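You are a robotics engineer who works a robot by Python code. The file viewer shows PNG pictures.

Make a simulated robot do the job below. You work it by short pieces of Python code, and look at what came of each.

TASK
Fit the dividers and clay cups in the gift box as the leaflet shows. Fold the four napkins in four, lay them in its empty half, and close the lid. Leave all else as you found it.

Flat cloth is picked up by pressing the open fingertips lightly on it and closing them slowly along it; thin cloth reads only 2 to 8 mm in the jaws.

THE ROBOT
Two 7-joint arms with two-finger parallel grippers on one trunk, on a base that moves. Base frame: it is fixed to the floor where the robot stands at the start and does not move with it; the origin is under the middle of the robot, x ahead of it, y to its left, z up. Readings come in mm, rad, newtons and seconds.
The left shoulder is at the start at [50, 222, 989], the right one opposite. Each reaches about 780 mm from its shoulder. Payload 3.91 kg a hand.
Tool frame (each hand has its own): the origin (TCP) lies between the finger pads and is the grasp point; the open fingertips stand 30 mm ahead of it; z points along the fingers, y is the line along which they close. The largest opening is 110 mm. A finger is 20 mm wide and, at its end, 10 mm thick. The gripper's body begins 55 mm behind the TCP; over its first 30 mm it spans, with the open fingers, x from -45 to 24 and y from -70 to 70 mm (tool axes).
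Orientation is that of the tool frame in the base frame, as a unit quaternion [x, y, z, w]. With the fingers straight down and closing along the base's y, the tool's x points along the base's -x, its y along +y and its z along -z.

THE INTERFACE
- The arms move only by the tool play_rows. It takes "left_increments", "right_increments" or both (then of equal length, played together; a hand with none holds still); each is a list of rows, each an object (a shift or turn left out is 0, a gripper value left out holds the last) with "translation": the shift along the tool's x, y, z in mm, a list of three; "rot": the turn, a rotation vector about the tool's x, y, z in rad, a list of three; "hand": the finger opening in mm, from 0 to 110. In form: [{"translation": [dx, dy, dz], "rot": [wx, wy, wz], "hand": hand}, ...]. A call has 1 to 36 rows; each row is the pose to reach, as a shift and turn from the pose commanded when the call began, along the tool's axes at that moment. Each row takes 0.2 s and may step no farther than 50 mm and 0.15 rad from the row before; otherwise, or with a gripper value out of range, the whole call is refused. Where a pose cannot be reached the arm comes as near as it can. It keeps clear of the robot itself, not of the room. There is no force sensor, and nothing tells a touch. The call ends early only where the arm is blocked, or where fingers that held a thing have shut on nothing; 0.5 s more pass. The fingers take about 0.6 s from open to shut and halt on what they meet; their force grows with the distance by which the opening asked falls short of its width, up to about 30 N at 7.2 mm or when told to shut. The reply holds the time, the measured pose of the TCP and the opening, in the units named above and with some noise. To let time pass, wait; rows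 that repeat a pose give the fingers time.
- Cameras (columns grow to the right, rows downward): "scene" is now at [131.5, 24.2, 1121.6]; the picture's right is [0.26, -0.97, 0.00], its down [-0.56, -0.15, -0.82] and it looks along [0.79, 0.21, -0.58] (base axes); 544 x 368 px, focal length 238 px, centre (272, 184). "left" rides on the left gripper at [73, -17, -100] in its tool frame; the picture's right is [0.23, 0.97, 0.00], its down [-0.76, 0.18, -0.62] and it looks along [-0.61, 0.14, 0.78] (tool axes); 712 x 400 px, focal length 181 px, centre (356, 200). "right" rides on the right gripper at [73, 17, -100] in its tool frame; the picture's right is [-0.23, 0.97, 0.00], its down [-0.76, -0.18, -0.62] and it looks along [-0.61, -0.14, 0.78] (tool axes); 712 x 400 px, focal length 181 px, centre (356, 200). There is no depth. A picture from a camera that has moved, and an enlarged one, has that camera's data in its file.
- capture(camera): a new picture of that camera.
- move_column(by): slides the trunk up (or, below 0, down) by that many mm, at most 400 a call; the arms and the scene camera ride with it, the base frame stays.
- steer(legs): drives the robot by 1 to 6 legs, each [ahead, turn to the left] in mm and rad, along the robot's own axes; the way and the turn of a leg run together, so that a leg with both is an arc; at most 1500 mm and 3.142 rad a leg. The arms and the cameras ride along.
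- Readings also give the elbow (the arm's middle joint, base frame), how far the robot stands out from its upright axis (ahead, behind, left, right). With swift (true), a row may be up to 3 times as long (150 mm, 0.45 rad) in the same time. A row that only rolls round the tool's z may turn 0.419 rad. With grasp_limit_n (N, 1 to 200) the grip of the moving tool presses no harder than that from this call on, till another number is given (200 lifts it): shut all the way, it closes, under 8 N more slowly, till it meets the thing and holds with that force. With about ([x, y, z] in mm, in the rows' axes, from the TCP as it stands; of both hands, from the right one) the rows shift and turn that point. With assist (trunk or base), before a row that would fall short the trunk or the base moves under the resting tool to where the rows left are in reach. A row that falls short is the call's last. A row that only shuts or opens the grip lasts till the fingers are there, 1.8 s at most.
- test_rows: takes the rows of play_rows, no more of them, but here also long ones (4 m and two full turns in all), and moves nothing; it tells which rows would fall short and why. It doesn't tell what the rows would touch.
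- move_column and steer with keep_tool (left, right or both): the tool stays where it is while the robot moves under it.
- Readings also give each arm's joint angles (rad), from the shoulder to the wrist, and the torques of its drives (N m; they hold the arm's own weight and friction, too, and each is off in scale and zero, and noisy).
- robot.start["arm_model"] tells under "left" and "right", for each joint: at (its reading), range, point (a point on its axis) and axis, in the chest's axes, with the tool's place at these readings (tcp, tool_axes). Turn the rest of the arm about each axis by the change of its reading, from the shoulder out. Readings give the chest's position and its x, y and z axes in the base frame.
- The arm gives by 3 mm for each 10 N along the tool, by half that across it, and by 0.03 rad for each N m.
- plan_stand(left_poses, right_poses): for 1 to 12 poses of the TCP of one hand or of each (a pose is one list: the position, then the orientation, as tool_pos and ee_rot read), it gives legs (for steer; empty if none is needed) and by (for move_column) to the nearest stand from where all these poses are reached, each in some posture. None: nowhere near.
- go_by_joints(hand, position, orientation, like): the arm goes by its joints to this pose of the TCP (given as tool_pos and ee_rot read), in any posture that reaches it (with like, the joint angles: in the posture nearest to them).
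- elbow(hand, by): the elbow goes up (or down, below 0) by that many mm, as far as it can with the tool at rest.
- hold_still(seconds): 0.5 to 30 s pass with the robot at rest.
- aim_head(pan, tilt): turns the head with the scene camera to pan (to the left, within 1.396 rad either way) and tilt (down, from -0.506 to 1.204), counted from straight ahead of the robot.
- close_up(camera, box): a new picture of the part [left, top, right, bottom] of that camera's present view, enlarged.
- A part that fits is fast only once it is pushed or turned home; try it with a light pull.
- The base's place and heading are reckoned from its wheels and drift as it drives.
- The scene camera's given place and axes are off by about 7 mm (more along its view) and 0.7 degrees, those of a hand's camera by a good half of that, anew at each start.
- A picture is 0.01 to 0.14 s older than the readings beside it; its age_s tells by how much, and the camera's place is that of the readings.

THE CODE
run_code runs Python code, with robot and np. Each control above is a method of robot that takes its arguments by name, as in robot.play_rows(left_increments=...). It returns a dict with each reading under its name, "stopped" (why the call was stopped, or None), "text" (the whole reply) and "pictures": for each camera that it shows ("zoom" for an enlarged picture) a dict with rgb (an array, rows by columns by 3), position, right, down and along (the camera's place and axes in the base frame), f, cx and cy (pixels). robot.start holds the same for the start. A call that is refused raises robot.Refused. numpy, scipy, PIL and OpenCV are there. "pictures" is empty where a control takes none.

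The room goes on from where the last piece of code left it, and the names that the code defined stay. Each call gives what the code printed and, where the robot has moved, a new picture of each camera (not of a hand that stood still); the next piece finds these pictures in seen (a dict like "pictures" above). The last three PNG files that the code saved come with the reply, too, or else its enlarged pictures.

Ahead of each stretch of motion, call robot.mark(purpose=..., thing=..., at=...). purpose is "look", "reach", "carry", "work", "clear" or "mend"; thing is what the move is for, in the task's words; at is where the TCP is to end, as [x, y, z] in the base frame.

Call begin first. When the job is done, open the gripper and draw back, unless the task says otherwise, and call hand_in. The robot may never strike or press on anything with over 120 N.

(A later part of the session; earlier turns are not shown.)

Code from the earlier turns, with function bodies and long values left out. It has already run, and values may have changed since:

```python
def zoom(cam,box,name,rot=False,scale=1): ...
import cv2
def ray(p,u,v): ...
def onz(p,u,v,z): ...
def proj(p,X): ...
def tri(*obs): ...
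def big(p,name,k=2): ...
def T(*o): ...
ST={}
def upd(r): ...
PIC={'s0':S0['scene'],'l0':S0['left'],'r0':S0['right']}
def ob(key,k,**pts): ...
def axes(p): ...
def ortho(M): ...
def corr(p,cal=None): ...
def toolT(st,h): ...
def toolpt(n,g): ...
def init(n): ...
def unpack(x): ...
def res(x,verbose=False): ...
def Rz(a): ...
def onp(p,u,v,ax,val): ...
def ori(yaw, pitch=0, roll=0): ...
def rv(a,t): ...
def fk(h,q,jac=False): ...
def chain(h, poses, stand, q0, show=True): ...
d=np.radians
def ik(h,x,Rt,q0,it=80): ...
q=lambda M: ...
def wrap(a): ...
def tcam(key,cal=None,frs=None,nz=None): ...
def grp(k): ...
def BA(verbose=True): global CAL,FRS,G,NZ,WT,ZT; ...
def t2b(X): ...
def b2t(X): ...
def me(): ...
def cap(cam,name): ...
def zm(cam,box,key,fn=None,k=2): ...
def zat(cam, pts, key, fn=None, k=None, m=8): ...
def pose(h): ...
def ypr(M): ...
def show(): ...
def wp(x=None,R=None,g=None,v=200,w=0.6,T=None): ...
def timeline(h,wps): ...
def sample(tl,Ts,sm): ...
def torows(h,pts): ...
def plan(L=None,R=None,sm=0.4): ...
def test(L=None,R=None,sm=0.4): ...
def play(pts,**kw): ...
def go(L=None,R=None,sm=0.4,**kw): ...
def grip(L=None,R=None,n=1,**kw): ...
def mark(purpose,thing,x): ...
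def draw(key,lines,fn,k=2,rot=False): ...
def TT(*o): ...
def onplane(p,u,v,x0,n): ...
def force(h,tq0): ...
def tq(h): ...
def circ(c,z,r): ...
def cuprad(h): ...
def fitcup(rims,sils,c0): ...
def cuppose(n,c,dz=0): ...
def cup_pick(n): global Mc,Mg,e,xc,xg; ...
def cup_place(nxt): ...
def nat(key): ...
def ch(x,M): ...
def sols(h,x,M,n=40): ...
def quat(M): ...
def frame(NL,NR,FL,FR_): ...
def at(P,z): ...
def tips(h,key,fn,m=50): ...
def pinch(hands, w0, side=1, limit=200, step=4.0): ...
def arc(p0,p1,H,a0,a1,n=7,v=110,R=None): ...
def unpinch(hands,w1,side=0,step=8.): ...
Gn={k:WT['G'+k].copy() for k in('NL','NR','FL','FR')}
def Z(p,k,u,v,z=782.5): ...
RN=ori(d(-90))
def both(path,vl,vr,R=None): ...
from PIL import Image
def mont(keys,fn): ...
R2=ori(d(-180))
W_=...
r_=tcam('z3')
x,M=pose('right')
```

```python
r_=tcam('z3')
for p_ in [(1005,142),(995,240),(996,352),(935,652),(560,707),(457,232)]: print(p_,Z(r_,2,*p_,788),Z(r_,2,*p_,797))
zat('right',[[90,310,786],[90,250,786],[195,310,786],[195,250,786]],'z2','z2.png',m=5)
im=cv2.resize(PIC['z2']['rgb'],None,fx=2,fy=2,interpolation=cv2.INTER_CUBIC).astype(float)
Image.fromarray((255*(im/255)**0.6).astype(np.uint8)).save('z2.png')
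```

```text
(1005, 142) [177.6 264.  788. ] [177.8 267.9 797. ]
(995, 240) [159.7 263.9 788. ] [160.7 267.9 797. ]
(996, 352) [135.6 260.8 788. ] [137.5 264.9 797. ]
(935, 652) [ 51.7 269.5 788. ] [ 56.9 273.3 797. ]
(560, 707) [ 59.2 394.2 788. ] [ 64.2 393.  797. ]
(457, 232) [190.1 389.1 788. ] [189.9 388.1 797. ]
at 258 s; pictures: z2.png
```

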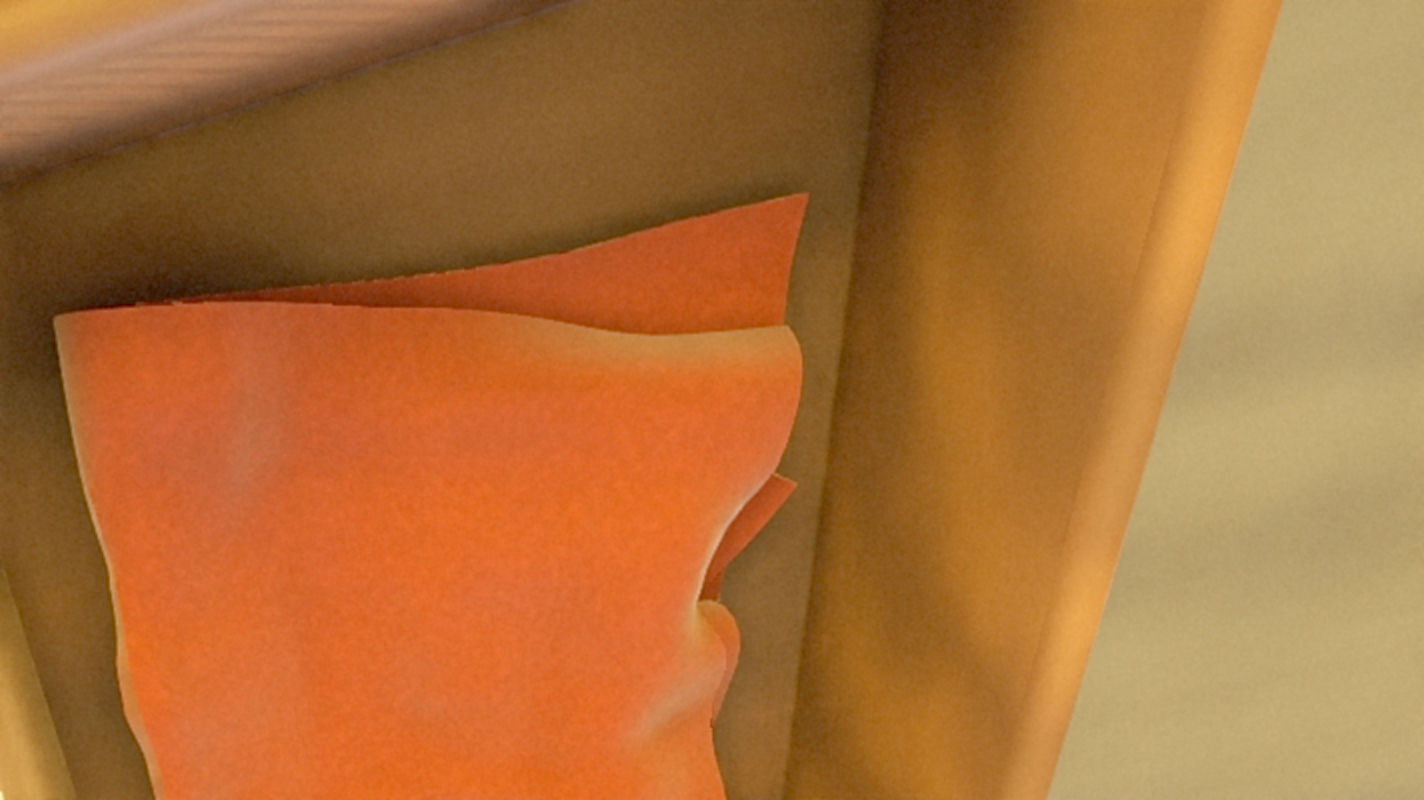

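```python
print(me(),ST.keys())
q0=ST['right_joint_angles'] if 'right_joint_angles' in ST else None
print(q0)
print(Gn)
for dz in (0,-60):
    print('dz',dz)
    chain('right',[('up',[100,600,960],ori(d(-130))),('gNR',[54,940,809],RN),('arc',[150,938,880],RN),('far',[238,934,818],RN),('sweep',[296,934,816],RN),('mid',[207,1045,809],R2),('lift',[190,950,950],R2),('pNR',[343,940,809],RN)],(-190,885,d(-2.5),1188+dz),q0) if q0 is not None else None
```

```text
(array([-190. ,  885.1, 1187.6]), np.float64(-0.04294699007539271)) dict_keys(['stopped', 'time_s', 'left_tool_pos', 'left_ee_rot', 'left_gripper_width', 'left_joint angles', 'left_joint torques', 'left_elbow', 'right_tool_pos', 'right_ee_rot', 'right_gripper_width', 'right_joint angles', 'right_joint torques', 'right_elbow', 'trunk travel left (down, up)', 'robot x, y, heading', 'stands out', 'chest position', 'chest axes', 'head pan, tilt', 'arm_model', 'taken', '3.54 times; it has an f, cx and cy of its own', '3.51 times; it has an f, cx and cy of its own', '3.29 times; it has an f, cx and cy of its own', '3.33 times; it has an f, cx and cy of its own', '2.42 times; it has an f, cx and cy of its own', '2.16 times; it has an f, cx and cy of its own', '2.72 times; it has an f, cx and cy of its own', '3.02 times; it has an f, cx and cy of its own', '3.76 times; it has an f, cx and cy of its own', '2.22 times; it has an f, cx and cy of its own', '2.37 times; it has an f, cx and cy of its own', '2.73 times; it has an f, cx and cy of its own', '2.63 times; it has an f, cx and cy of its own', '2.17 times; it has an f, cx and cy of its own', '2.96 times; it has an f, cx and cy of its own', '1.74 times; it has an f, cx and cy of its own', '5.72 times; it has an f, cx and cy of its own', '1.75 times; it has an f, cx and cy of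 its own', "right joints allow a turn about the tool's z of", '1.85 times; it has an f, cx and cy of its own', '2.70 times; it has an f, cx and cy of its own', '3.79 times; it has an f, cx and cy of its own', '1.56 times; it has an f, cx and cy of its own', '2.81 times; it has an f, cx and cy of its own', '7.12 times; it has an f, cx and cy of its own', '1.47 times; it has an f, cx and cy of its own', '3.44 times; it has an f, cx and cy of its own', '1.80 times; it has an f, cx and cy of its own', '3.38 times; it has an f, cx and cy of its own', '1.44 times; it has an f, cx and cy of its own', '2.90 times; it has an f, cx and cy of its own', '1.37 times; it has an f, cx and cy of its own', '3.35 times; it has an f, cx and cy of its own', '1.64 times; it has an f, cx and cy of its own', '3.61 times; it has an f, cx and cy of its own', '1.46 times; it has an f, cx and cy of its own', '3.77 times; it has an f, cx and cy of its own', '2.52 times; it has an f, cx and cy of its own', '2.67 times; it has an f, cx and cy of its own', '3.45 times; it has an f, cx and cy of its own', '2.56 times; it has an f, cx and cy of its own', '3.04 times; it has an f, cx and cy of its own', '3.48 times; it has an f, cx and cy of its own', '3.88 times; it has an f, cx and cy of its own', '2.55 times; it has an f, cx and cy of its own', '2.57 times; it has an f, cx and cy of its own', '1.73 times; it has an f, cx and cy of its own', '1.65 times; it has an f, cx and cy of its own', '1.78 times; it has an f, cx and cy of its own', '1.98 times; it has an f, cx and cy of its own', '4.45 times; it has an f, cx and cy of its own', "left joints allow a turn about the tool's z of", '4.08 times; it has an f, cx and cy of its own', '3.64 times; it has an f, cx and cy of its own', '3.67 times; it has an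 f, cx and cy of its own', '4.00 times; it has an f, cx and cy of its own', '2.50 times; it has an f, cx and cy of its own', '2.69 times; it has an f, cx and cy of its own', '3.83 times; it has an f, cx and cy of its own', '2.60 times; it has an f, cx and cy of its own', '2.33 times; it has an f, cx and cy of its own', '1.50 times; it has an f, cx and cy of its own', '1.51 times; it has an f, cx and cy of its own', '1.70 times; it has an f, cx and cy of its own', '2.88 times; it has an f, cx and cy of its own', '3.15 times; it has an f, cx and cy of its own', '2.59 times; it has an f, cx and cy of its own', '2.94 times; it has an f, cx and cy of its own', '2.09 times; it has an f, cx and cy of its own', '3.85 times; it has an f, cx and cy of its own', '3.25 times; it has an f, cx and cy of its own', '2.34 times; it has an f, cx and cy of its own', '3.31 times; it has an f, cx and cy of its own', '2.30 times; it has an f, cx and cy of its own', '2.61 times; it has an f, cx and cy of its own', '2.53 times; it has an f, cx and cy of its own', '2.65 times; it has an f, cx and cy of its own', '2.62 times; it has an f, cx and cy of its own', '2.80 times; it has an f, cx and cy of its own', '3.20 times; it has an f, cx and cy of its own', '1.57 times; it has an f, cx and cy of its own', '3.94 times; it has an f, cx and cy of its own', '1.79 times; it has an f, cx and cy of its own', '1.92 times; it has an f, cx and cy of its own', '1.99 times; it has an f, cx and cy of its own', '5.11 times; it has an f, cx and cy of its own', '5.04 times; it has an f, cx and cy of its own', '4.03 times; it has an f, cx and cy of its own', '1.45 times; it has an f, cx and cy of its own', '1.55 times; it has an f, cx and cy of its own', '4.69 times; it has an f, cx and cy of its own', '5.33 times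; it has an f, cx and cy of its own', '1.52 times; it has an f, cx and cy of its own', '1.58 times; it has an f, cx and cy of its own', '2.06 times; it has an f, cx and cy of its own', '2.82 times; it has an f, cx and cy of its own'])
None
{'NL': array([  33. , 1174.4,  785.1]), 'NR': array([ 28. , 926.3, 784.9]), 'FL': array([ 283.3, 1168. ,  783.9]), 'FR': array([278.2, 919.4, 786.6])}
dz 0
dz -60
at 258 s; pictures: none, as the robot has not moved
```

```python
q0=ST['right_joint angles']
for dz in (0,-60):
    print('dz',dz)
    chain('right',[('up',[100,600,960],ori(d(-130))),('gNR',[54,940,809],RN),('arc',[150,938,880],RN),('far',[238,934,818],RN),('sweep',[296,934,816],RN),('mid',[207,1045,809],R2),('lift',[190,950,950],R2),('pNR',[343,940,809],RN)],(-190,885,d(-2.5),1188+dz),q0)
test(R=[wp([100,600,960],ori(d(-130))),wp([54,940,860],RN),wp([54,940,809],RN)])
test(R=[wp([100,600,960],ori(d(-130)),v=400),wp([54,940,860],RN,v=400),wp([238,934,818],RN,v=400),wp([296,934,816],RN,v=400)])
```

```text
dz 0
up       err   0.0 [1.37, 1.34, -1.51, 2.36, -1.7, 1.51, 0.11] elbow [ -76.   372.2 1171.5]
gNR      err   0.0 [1.15, 0.01, -1.89, 1.81, -2.06, 1.39, 0.3] elbow [ 120.1  665.9 1060.9]
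arc      err   0.0 [1.39, 0.04, -1.79, 1.66, -1.77, 1.37, 0.05] elbow [ 143.1  656.  1131.4]
far      err   0.0 [1.23, -0.03, -1.72, 1.19, -1.85, 1.32, -0.33] elbow [ 129.7  677.7 1085. ]
sweep    err   0.0 [1.21, -0.16, -1.66, 0.81, -1.81, 1.31, -0.59] elbow [ 124.7  715.2 1084.5]
mid      err  26.3 [1.06, -0.37, -1.57, 0.79, -2.05, 1.39, 1.2] elbow [  91.6  777.  1056.6]
lift     err   0.0 [1.59, -0.0, -1.75, 1.54, -1.54, 1.39, 1.49] elbow [ 148.5  668.9 1190.4]
pNR      err  38.8 [1.19, -0.37, -1.57, 0.2, -1.8, 1.24, -0.95] elbow [ 106.6  776.4 1088.4]
dz -60
up       err   0.0 [1.74, 1.34, -1.66, 2.37, -1.49, 1.6, 0.11] elbow [ -76.7  371.9 1141.1]
gNR      err   0.0 [1.34, -0.01, -1.85, 1.92, -1.89, 1.4, 0.37] elbow [ 139.1  669.7 1054. ]
arc      err   0.0 [1.58, 0.04, -1.77, 1.72, -1.59, 1.37, 0.07] elbow [ 148.5  654.9 1126.6]
far      err   0.0 [1.38, -0.0, -1.73, 1.31, -1.71, 1.37, -0.27] elbow [ 142.6  668.4 1069. ]
sweep    err   0.0 [1.36, -0.1, -1.68, 0.97, -1.7, 1.38, -0.52] elbow [ 139.   698.6 1063.3]
mid      err   0.0 [1.24, -0.37, -1.63, 0.94, -1.86, 1.45, 1.3] elbow [ 111.2  775.9 1040.3]
lift     err   0.0 [1.77, -0.0, -1.74, 1.55, -1.36, 1.4, 1.47] elbow [ 143.2  668.5 1183.6]
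pNR      err   0.0 [1.32, -0.33, -1.6, 0.43, -1.72, 1.37, -0.83] elbow [ 120.8  765.4 1058.1]
20 rows: every row is in reach
19 rows: every row is in reach
at 258 s; pictures: scene
```

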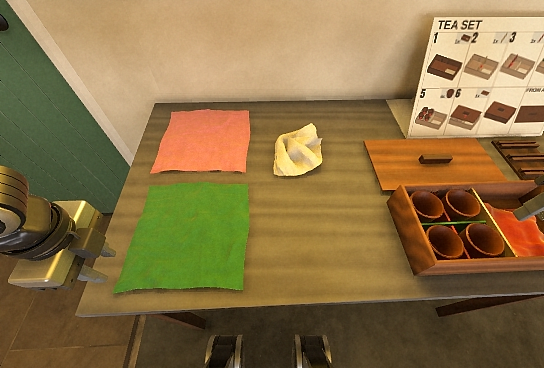

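```python
eu,ev,an=frame(Gn['NL'],Gn['NR'],Gn['FL'],Gn['FR']);print(eu,ev,an)
RG=ori(d(-90+an))
PL=Gn['FL']-26*eu-14*ev;PR=Gn['FR']-26*eu+14*ev
chain('right',[('a',at(PR,809),RG),('b',[70,938,818],RG),('c',[12,940,816],RG),('mid',[108,1047,809],R2)],(-190,885,d(-2.5),1188),ST['right_joint angles'])
kw=dict(R=[wp([135,480,945],ori(d(-165)),32,v=220),wp(at(PR,885)+[-15,-70,0],RG,32,v=230),wp(at(PR,832),RG,32,v=150),wp(at(PR,809),RG,32,v=55)],
        L=[wp([85,1158,885],RG,32),wp(at(PL,870)+[-15,0,0],RG,32),wp(at(PL,832),RG,32),wp(at(PL,809),RG,32,v=55)])
test(**kw)
```

```text
[ 1. -0.  0.] [0. 1. 0.] -0.020472739073768616
a        err   0.0 [1.2, -0.06, -1.71, 1.09, -1.85, 1.31, -0.4] elbow [ 126.9  686.7 1079.5]
b        err   0.0 [1.19, 0.02, -1.87, 1.79, -2.02, 1.38, 0.26] elbow [ 124.7  661.7 1071.1]
c        err   0.0 [1.14, -0.03, -1.92, 1.91, -2.1, 1.43, 0.44] elbow [ 117.8  676.3 1057. ]
mid      err   0.0 [1.02, -0.32, -1.69, 1.23, -2.09, 1.46, 1.57] elbow [  89.2  762.  1040.8]
21 rows: every row is in reach
at 258 s; pictures: scene
```

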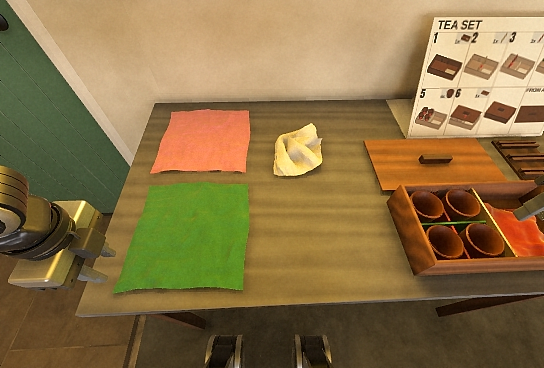

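```python
RG=ori(d(-90)+an)
kw=dict(R=[wp([135,480,945],ori(d(-165)),32,v=220),wp(at(PR,885)+[-15,-70,0],RG,32,v=230),wp(at(PR,832),RG,32,v=150),wp(at(PR,809),RG,32,v=55)],
        L=[wp([85,1158,885],RG,32),wp(at(PL,870)+[-15,0,0],RG,32),wp(at(PL,832),RG,32),wp(at(PL,809),RG,32,v=55)])
mark('reach','green napkin, far corners',at(PR,809))
go(**kw);show()
pinch(['left','right'],32,side=-1)
tips('left','z2','z2.png');tips('right','z3','z3.png')
```

```text
left off by [ 0.1 -0.2  2.4] 0.2 deg
right off by [ 3.5 -1.2  2.5] 0.4 deg
left [ 257.2 1154.3  811.4] ypr [-91.1  -0.    0.2] w 31.6 q [1.4, 0.91, -1.97, 1.62, 1.42, -1.05, -0.78]
right [256.  932.7 811.5] ypr [-91.5  -0.2  -0.1] w 30.8 q [1.26, -0.07, -1.79, 1.08, -1.76, 1.26, -0.38]
t 263.1 chest [-190.6  884.9 1187.1] stopped None
width 2.0 2.0 None
at 266 s; pictures: scene, right, left, z2.png, z3.png
```

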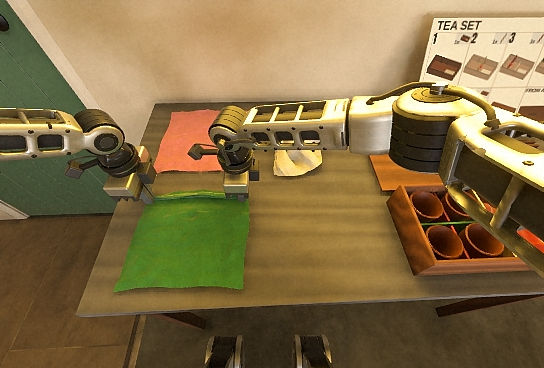

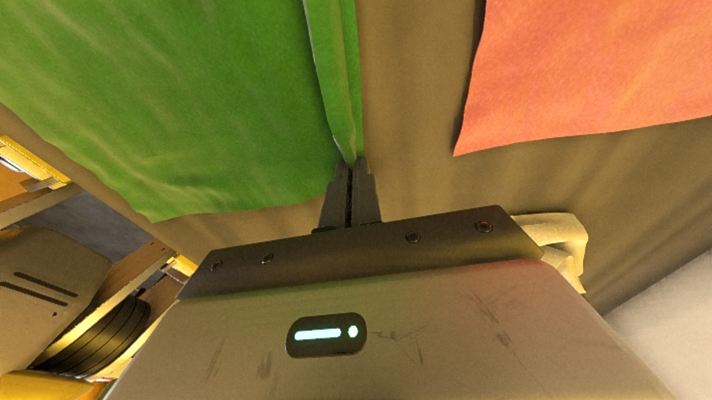

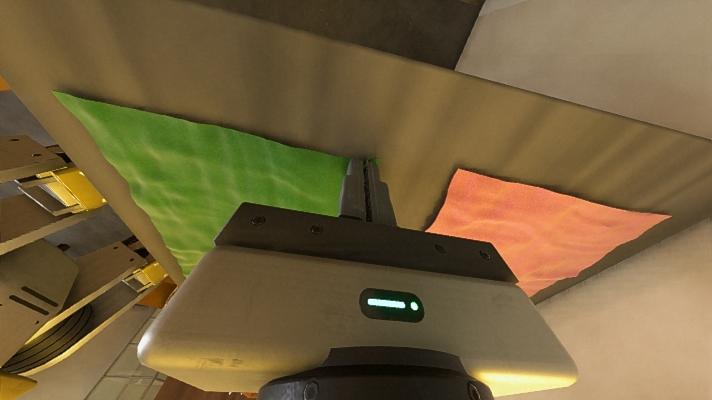

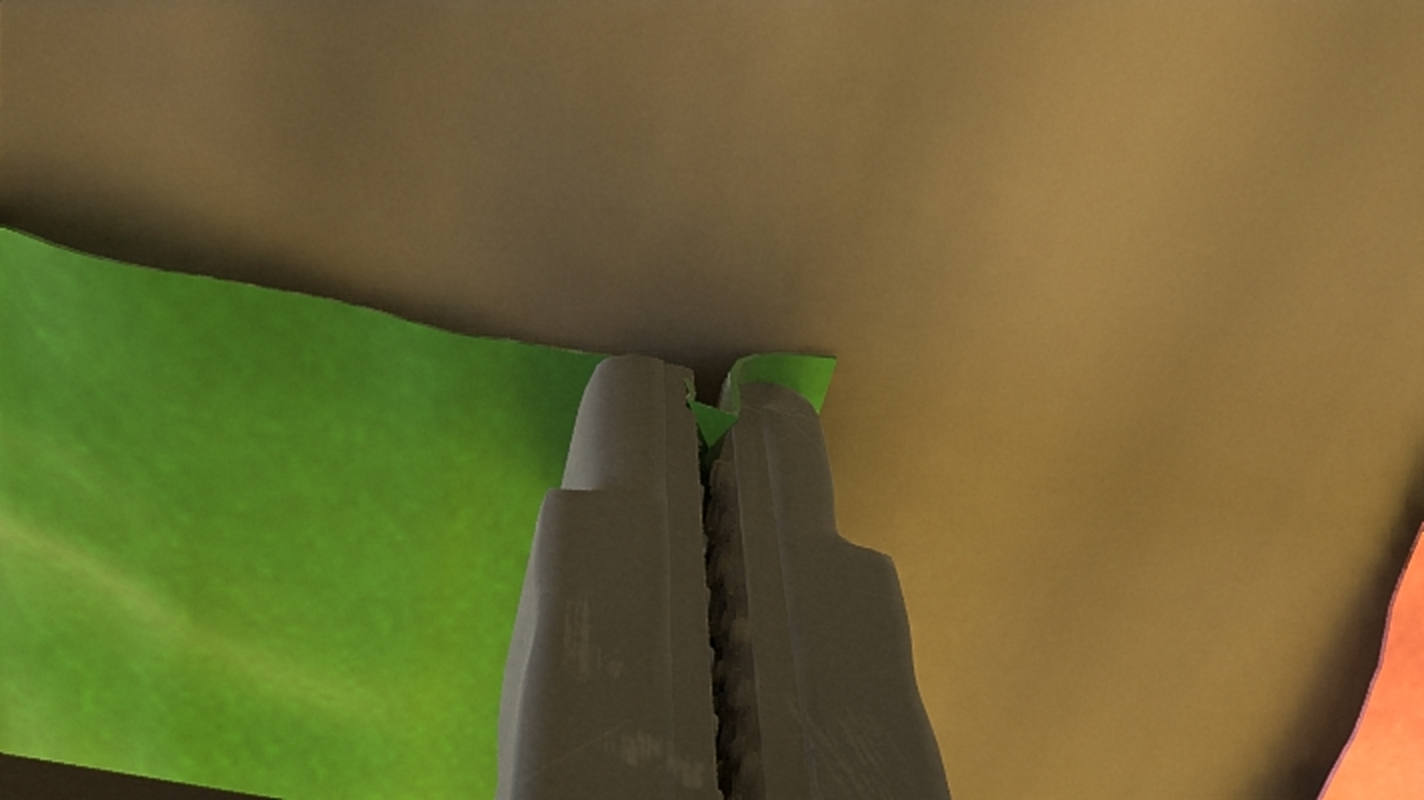

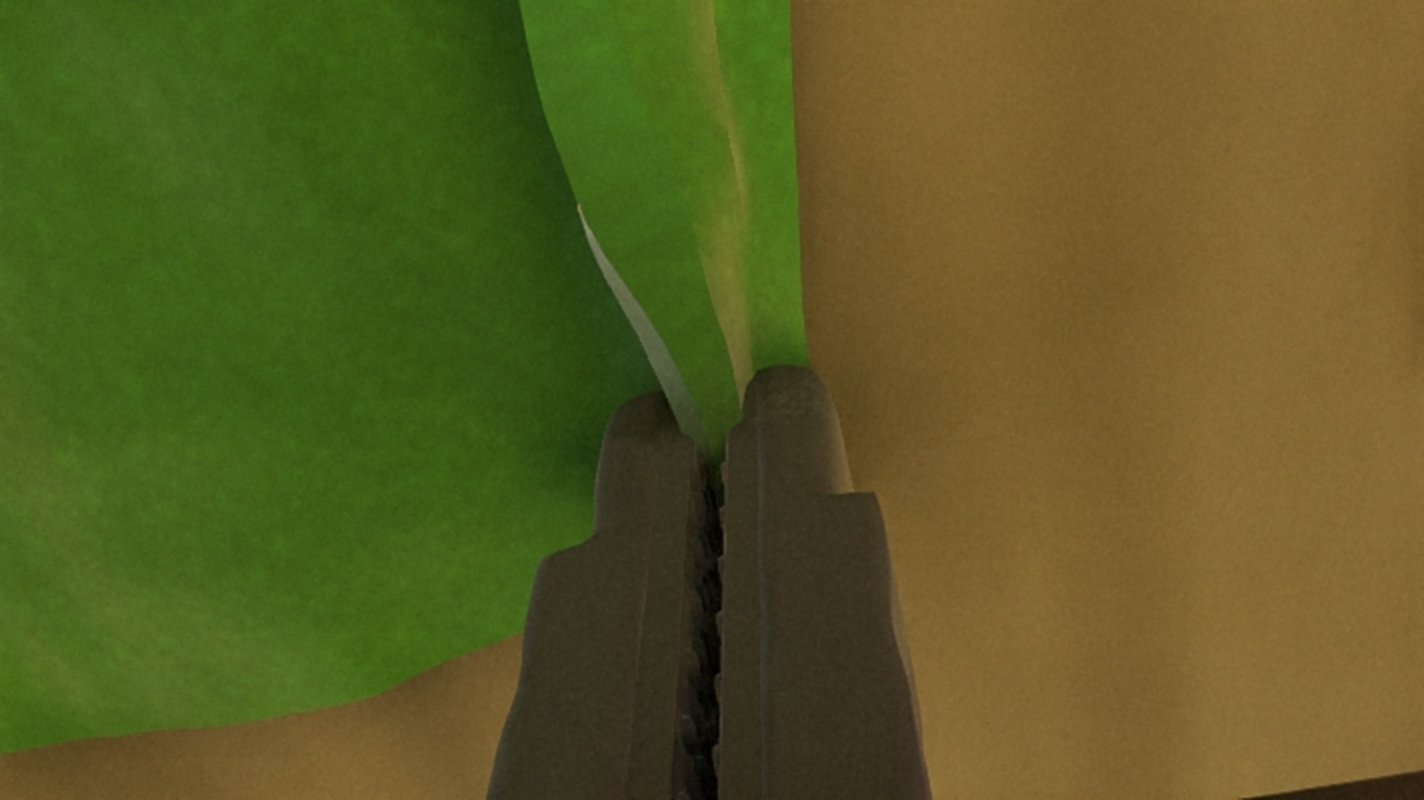

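```python
zat('scene',[Gn['NL'],Gn['NR'],Gn['NR']+[60,0,0]],'z1','z1.png')
cap('left','l');cap('right','r')
print(Z(tcam('l'),1,52,91,784),Z(tcam('r'),1,152,222,784))
xl,_=pose('left');xr,_=pose('right');print(xl,xr)
EL=at(Gn['NL']+41*eu-14*ev,818.5);ER=at(Gn['NR']+38*eu+13.5*ev,818.5)
kw=dict(L=arc(xl+[0,0,2],EL,66,0,np.pi,R=RG),R=arc(xr+[0,0,2],ER,66,0,np.pi,R=RG))
test(**kw)
mark('work','green napkin, first fold',ER)
go(**kw);show()
tips('left','z2','z2.png',m=90);tips('right','z3','z3.png',m=90)
```

```text
[  35.9 1173.2  784. ] [ 27.7 928.  784. ]
[ 243.9 1154.2  811.5] [241.8 933.  811.5]
13 rows: every row is in reach
left [  73.4 1159.1  817.2] ypr [-90.9  -0.1  -0.3] w 2.0 q [1.4, 1.3, -2.17, 2.29, 0.97, -1.06, -0.37]
right [ 67.1 938.8 817.5] ypr [-91.3  -0.1   0.1] w 2.0 q [1.26, -0.01, -1.93, 1.8, -1.97, 1.31, 0.33]
t 269.6 chest [-190.2  885.  1187.4] stopped None
at 270 s; pictures: scene, right, left, z1.png, z2.png, z3.png
```

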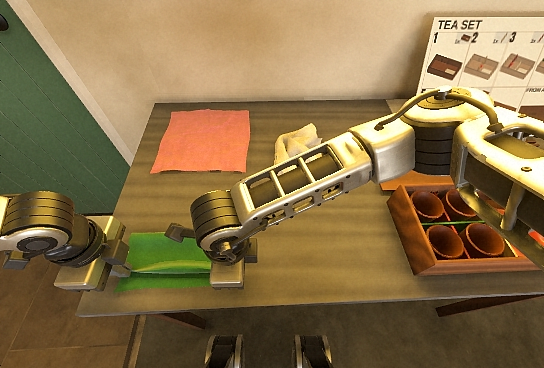

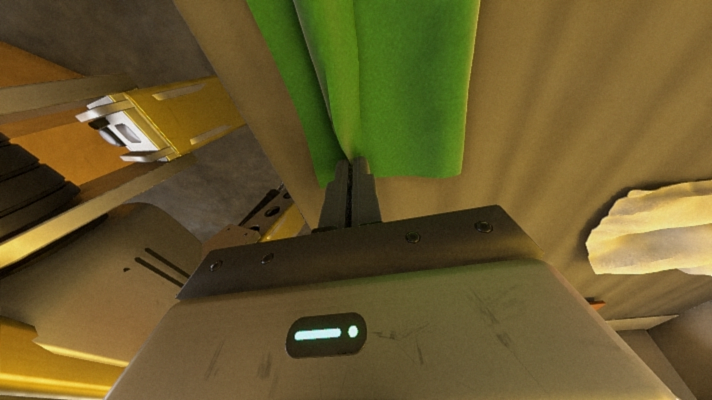

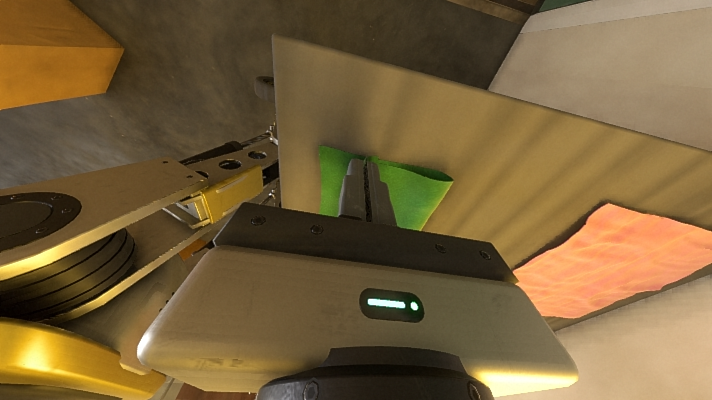

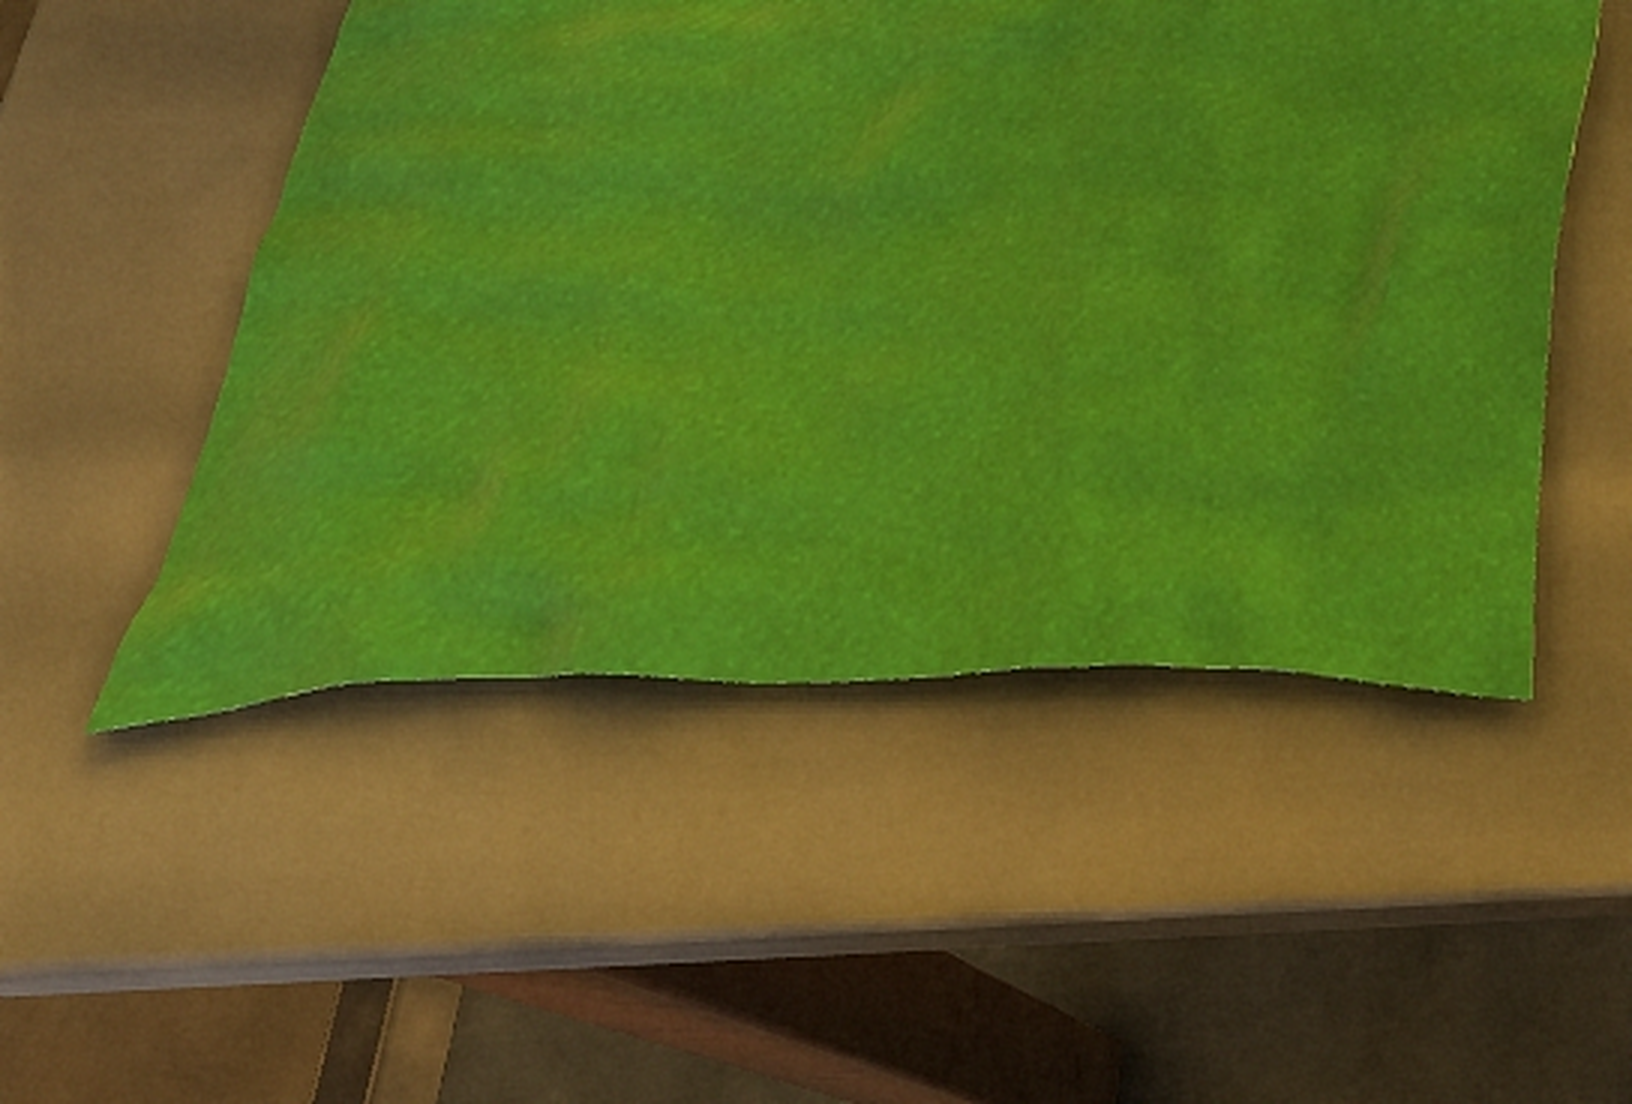

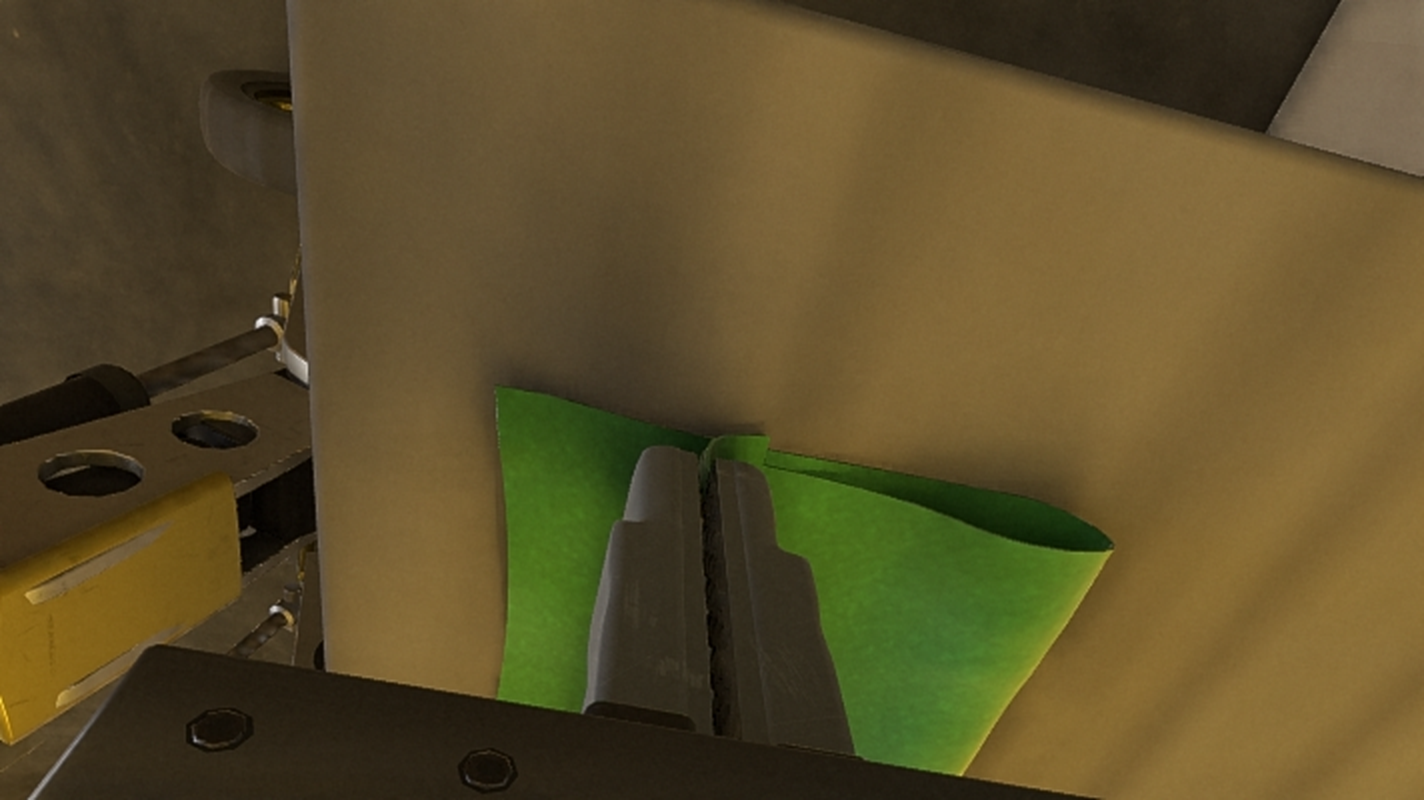

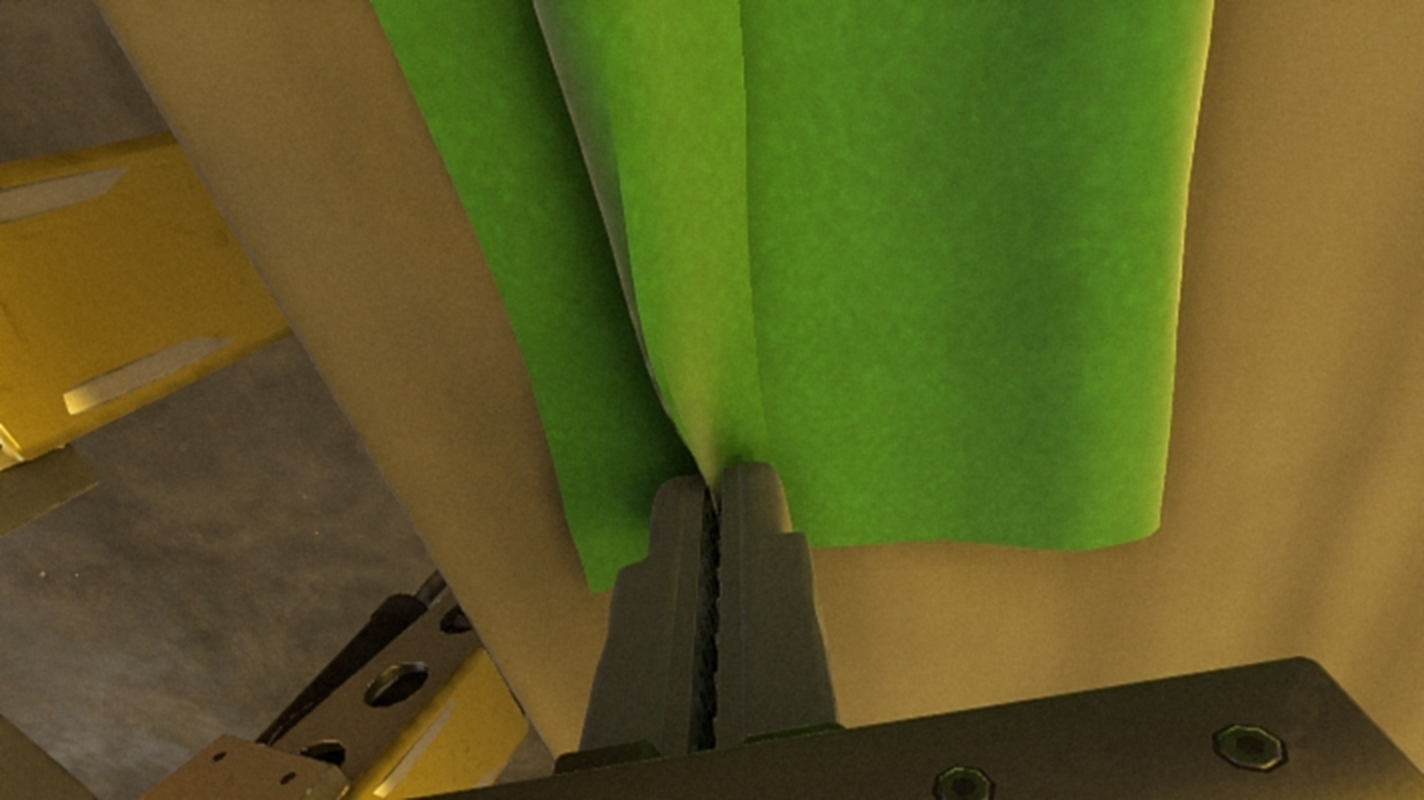

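```python
mark('clear','green napkin, first fold',[10,940,840])
unpinch(['left','right'],42,side=-0.6)
xl,_=pose('left');xr,_=pose('right');print(xl,xr)
RM=ori(d(-180)+an)
kw=dict(L=[wp(at(xl-20*eu,816.8),RG,v=70),wp(at(xl-46*eu,816.3),RG,v=70),wp(at(xl-48*eu,850),RG,v=120),wp([110,1195,905],RG,32,v=200),wp([335,1165,880],RG,32,v=220)],
        R=[wp(at(xr-20*eu,816.8),RG,v=70),wp(at(xr-46*eu,816.3),RG,v=70),wp(at(xr-48*eu,850),RG,v=120),wp([35,955,885],ori(d(-125)),60,v=200,w=0.7),wp([106,1045,862],RM,90,v=160,w=0.7)])
test(**kw)
go(**kw);show()
tips('right','z3','z3.png',m=140)
zat('scene',[[20,1180,780],[20,915,780],[170,1180,780],[170,915,780]],'z1','z1.png')
```

```text
width 41.7 41.7 None
[  61.  1159.8  817.3] [ 55.9 939.6 817.2]
18 rows: every row is in reach
left [ 334.9 1164.   880.1] ypr [-91.4  -0.2  -0.2] w 32.0 q [1.46, 0.81, -1.8, 1.34, 1.57, -1.25, -1.01]
right [ 105.3 1045.4  861.9] ypr [179.    0.1   0.1] w 90.1 q [1.13, -0.3, -1.64, 1.35, -1.99, 1.54, 1.65]
t 275.1 chest [-190.1  884.9 1187.9] stopped None
at 275 s; pictures: scene, right, left, z3.png, z1.png
```

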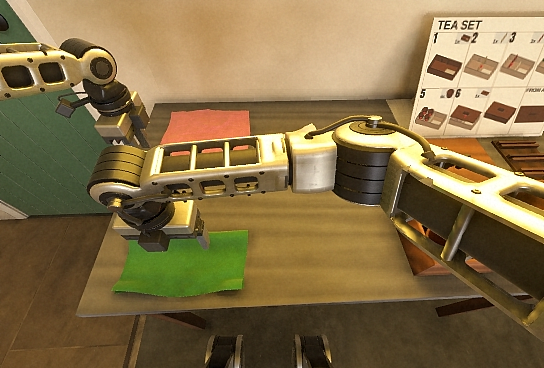

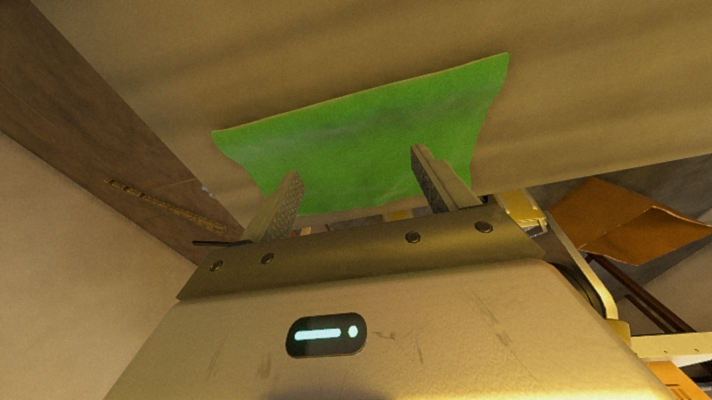

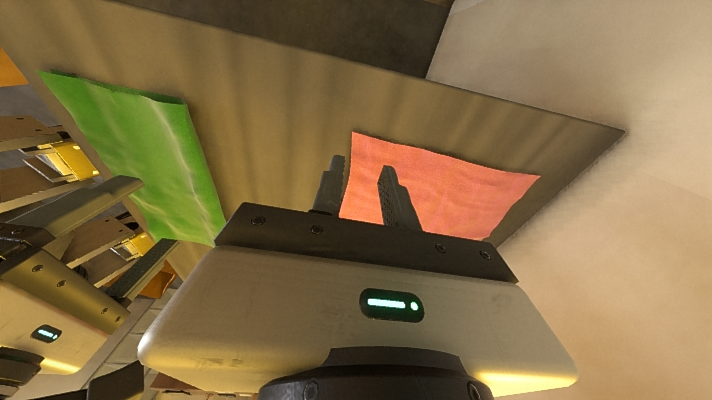

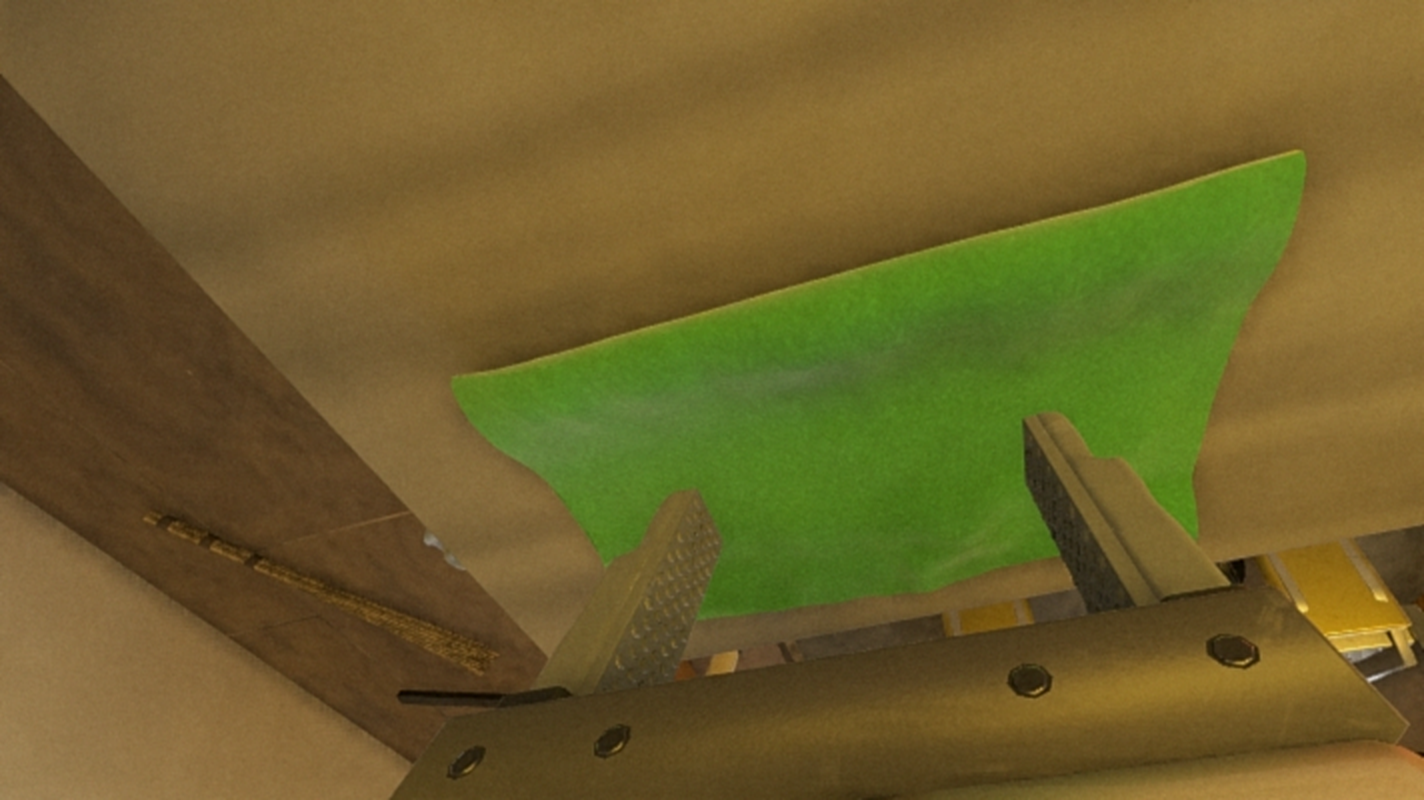

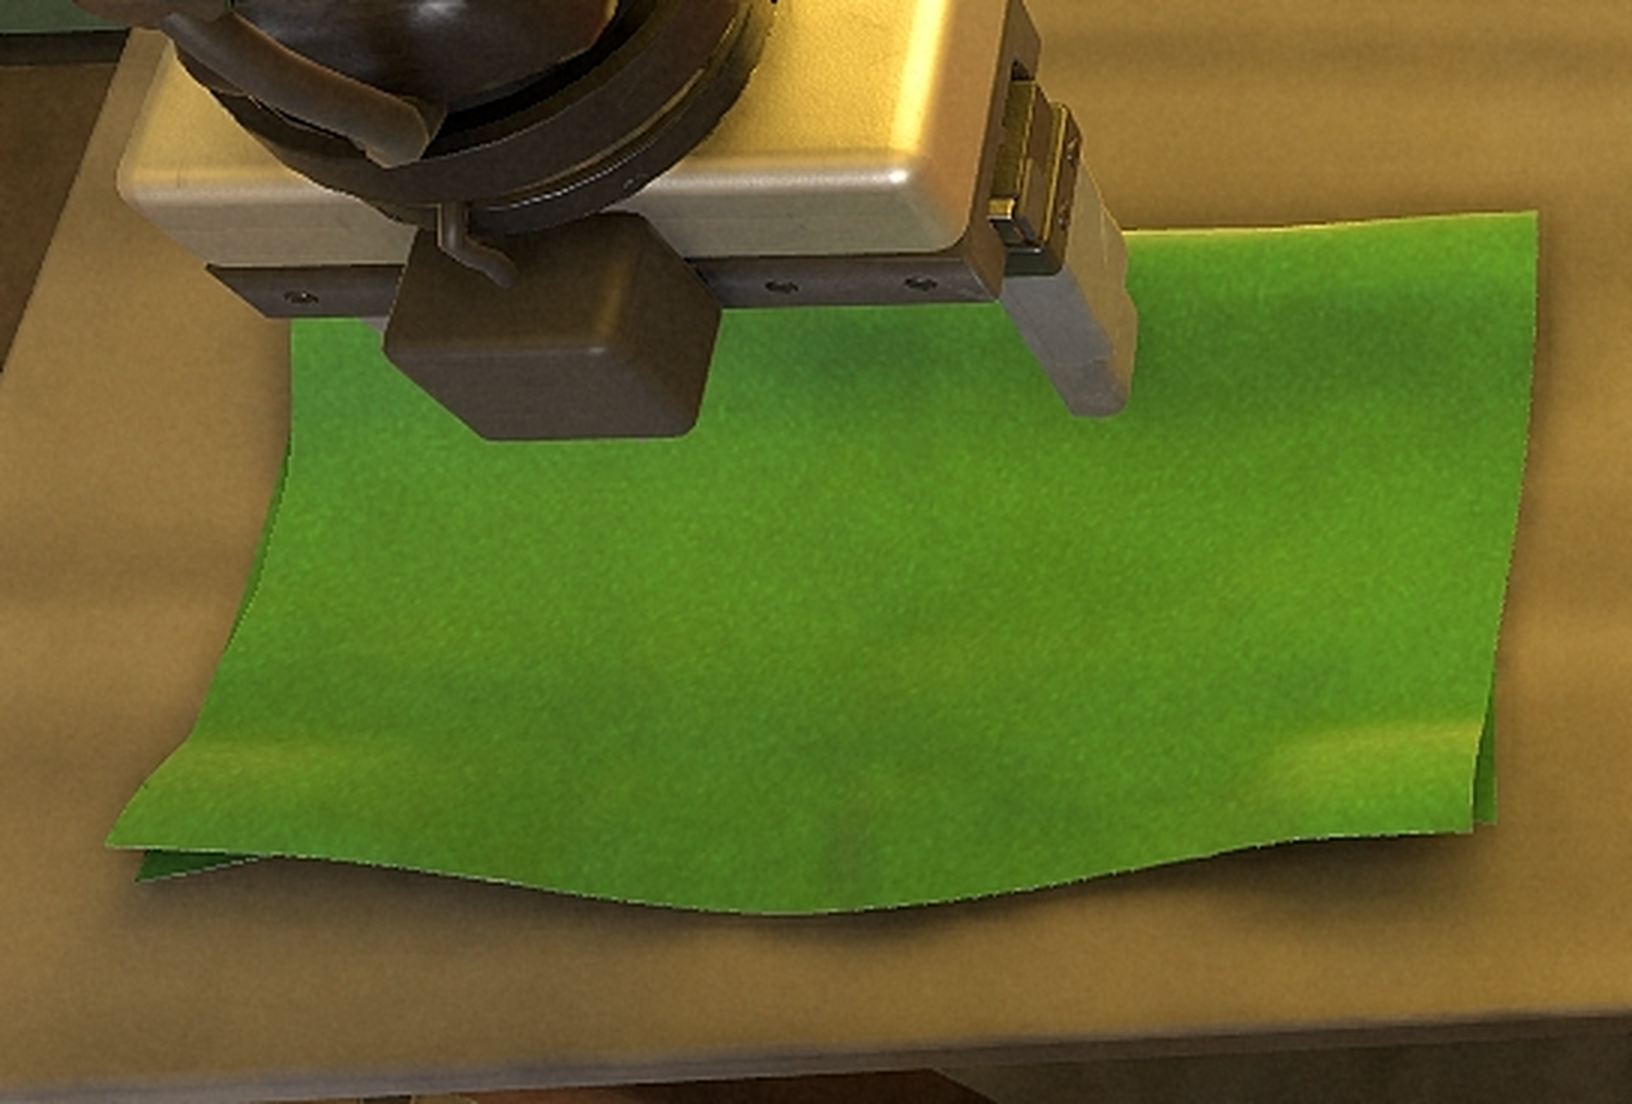

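```python
s_=tcam('z1');r_=tcam('z3')
NL=Z(s_,3,136,881,783);NR=Z(s_,3,1496,824,783);FRr=TT(('z1',3,1536,212),('z3',2,1302,151));FL=Z(r_,2,453,378,FRr[0][2])
print(NL,NR,FL,FRr,Z(s_,3,800,913,784),Z(s_,3,1472,832,788),Z(s_,3,107,846,790))
eu,ev,an=frame(NL,NR,FL,FRr[0]);print(np.degrees(an),(NL+NR)/2,(FL+FRr[0])/2)
```

```text
[  32.3 1172.5  783. ] [ 31.1 924.4 783. ] [ 152.8 1171.5  790.9] (array([149.3, 918.4, 790.9]), array([1., 1.])) [  21.3 1050.3  784. ] [ 28.9 928.3 788. ] [  37.  1175.6  790. ]
-0.5387836408813186 [  31.7 1048.4  783. ] [ 151.1 1044.9  790.9]
at 275 s; pictures: none, as the robot has not moved
```

```python
RM=ori(d(-181.3))
tq0=tq('right')
mark('reach','green napkin, middle',[94,1046.7,808])
go(R=[wp([94,1046.7,824],RM,90,v=100),wp([94,1046.7,808],RM,90,v=45)]);print(force('right',tq0));show()
mark('work','green napkin, second fold',[94,1046.7,860])
pinch(['right'],90,side=0,step=5)
tips('right','z2','z2.png',m=100)
x,M=pose('right')
go(R=[wp([x[0],x[1],860],RM,v=60)]);show()
tips('right','z3','z3.png',m=110)
zat('scene',[[10,1150,780],[10,945,780],[170,1150,780],[170,945,780]],'z1','z1.png')
```

```text
right off by [ 0.4 -0.2  3.7] 0.3 deg
[ -1.8   3.4 -12.2]
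left [ 334.6 1164.   880.4] ypr [-91.4  -0.2  -0. ] w 32.0 q [1.46, 0.81, -1.8, 1.34, 1.57, -1.25, -1.01]
right [  94.4 1046.5  811.7] ypr [178.5   0.   -0.2] w 90.1 q [1.04, -0.31, -1.73, 1.28, -2.05, 1.44, 1.65]
t 276.6 chest [-190.5  884.7 1188.1] stopped None
width 32.0 5.1 None
right off by [ 0.5 -0.1 -4.1] 0.4 deg
left [ 334.9 1164.2  880.2] ypr [-91.4  -0.1  -0.1] w 32.0 q [1.47, 0.81, -1.8, 1.34, 1.57, -1.25, -1.01]
right [  94.2 1046.2  855.9] ypr [178.8   0.3   0.1] w 2.7 q [1.12, -0.3, -1.66, 1.37, -2.0, 1.54, 1.68]
t 290.5 chest [-190.1  885.  1187.9] stopped None
at 290 s; pictures: scene, right, z2.png, z3.png, z1.png
```

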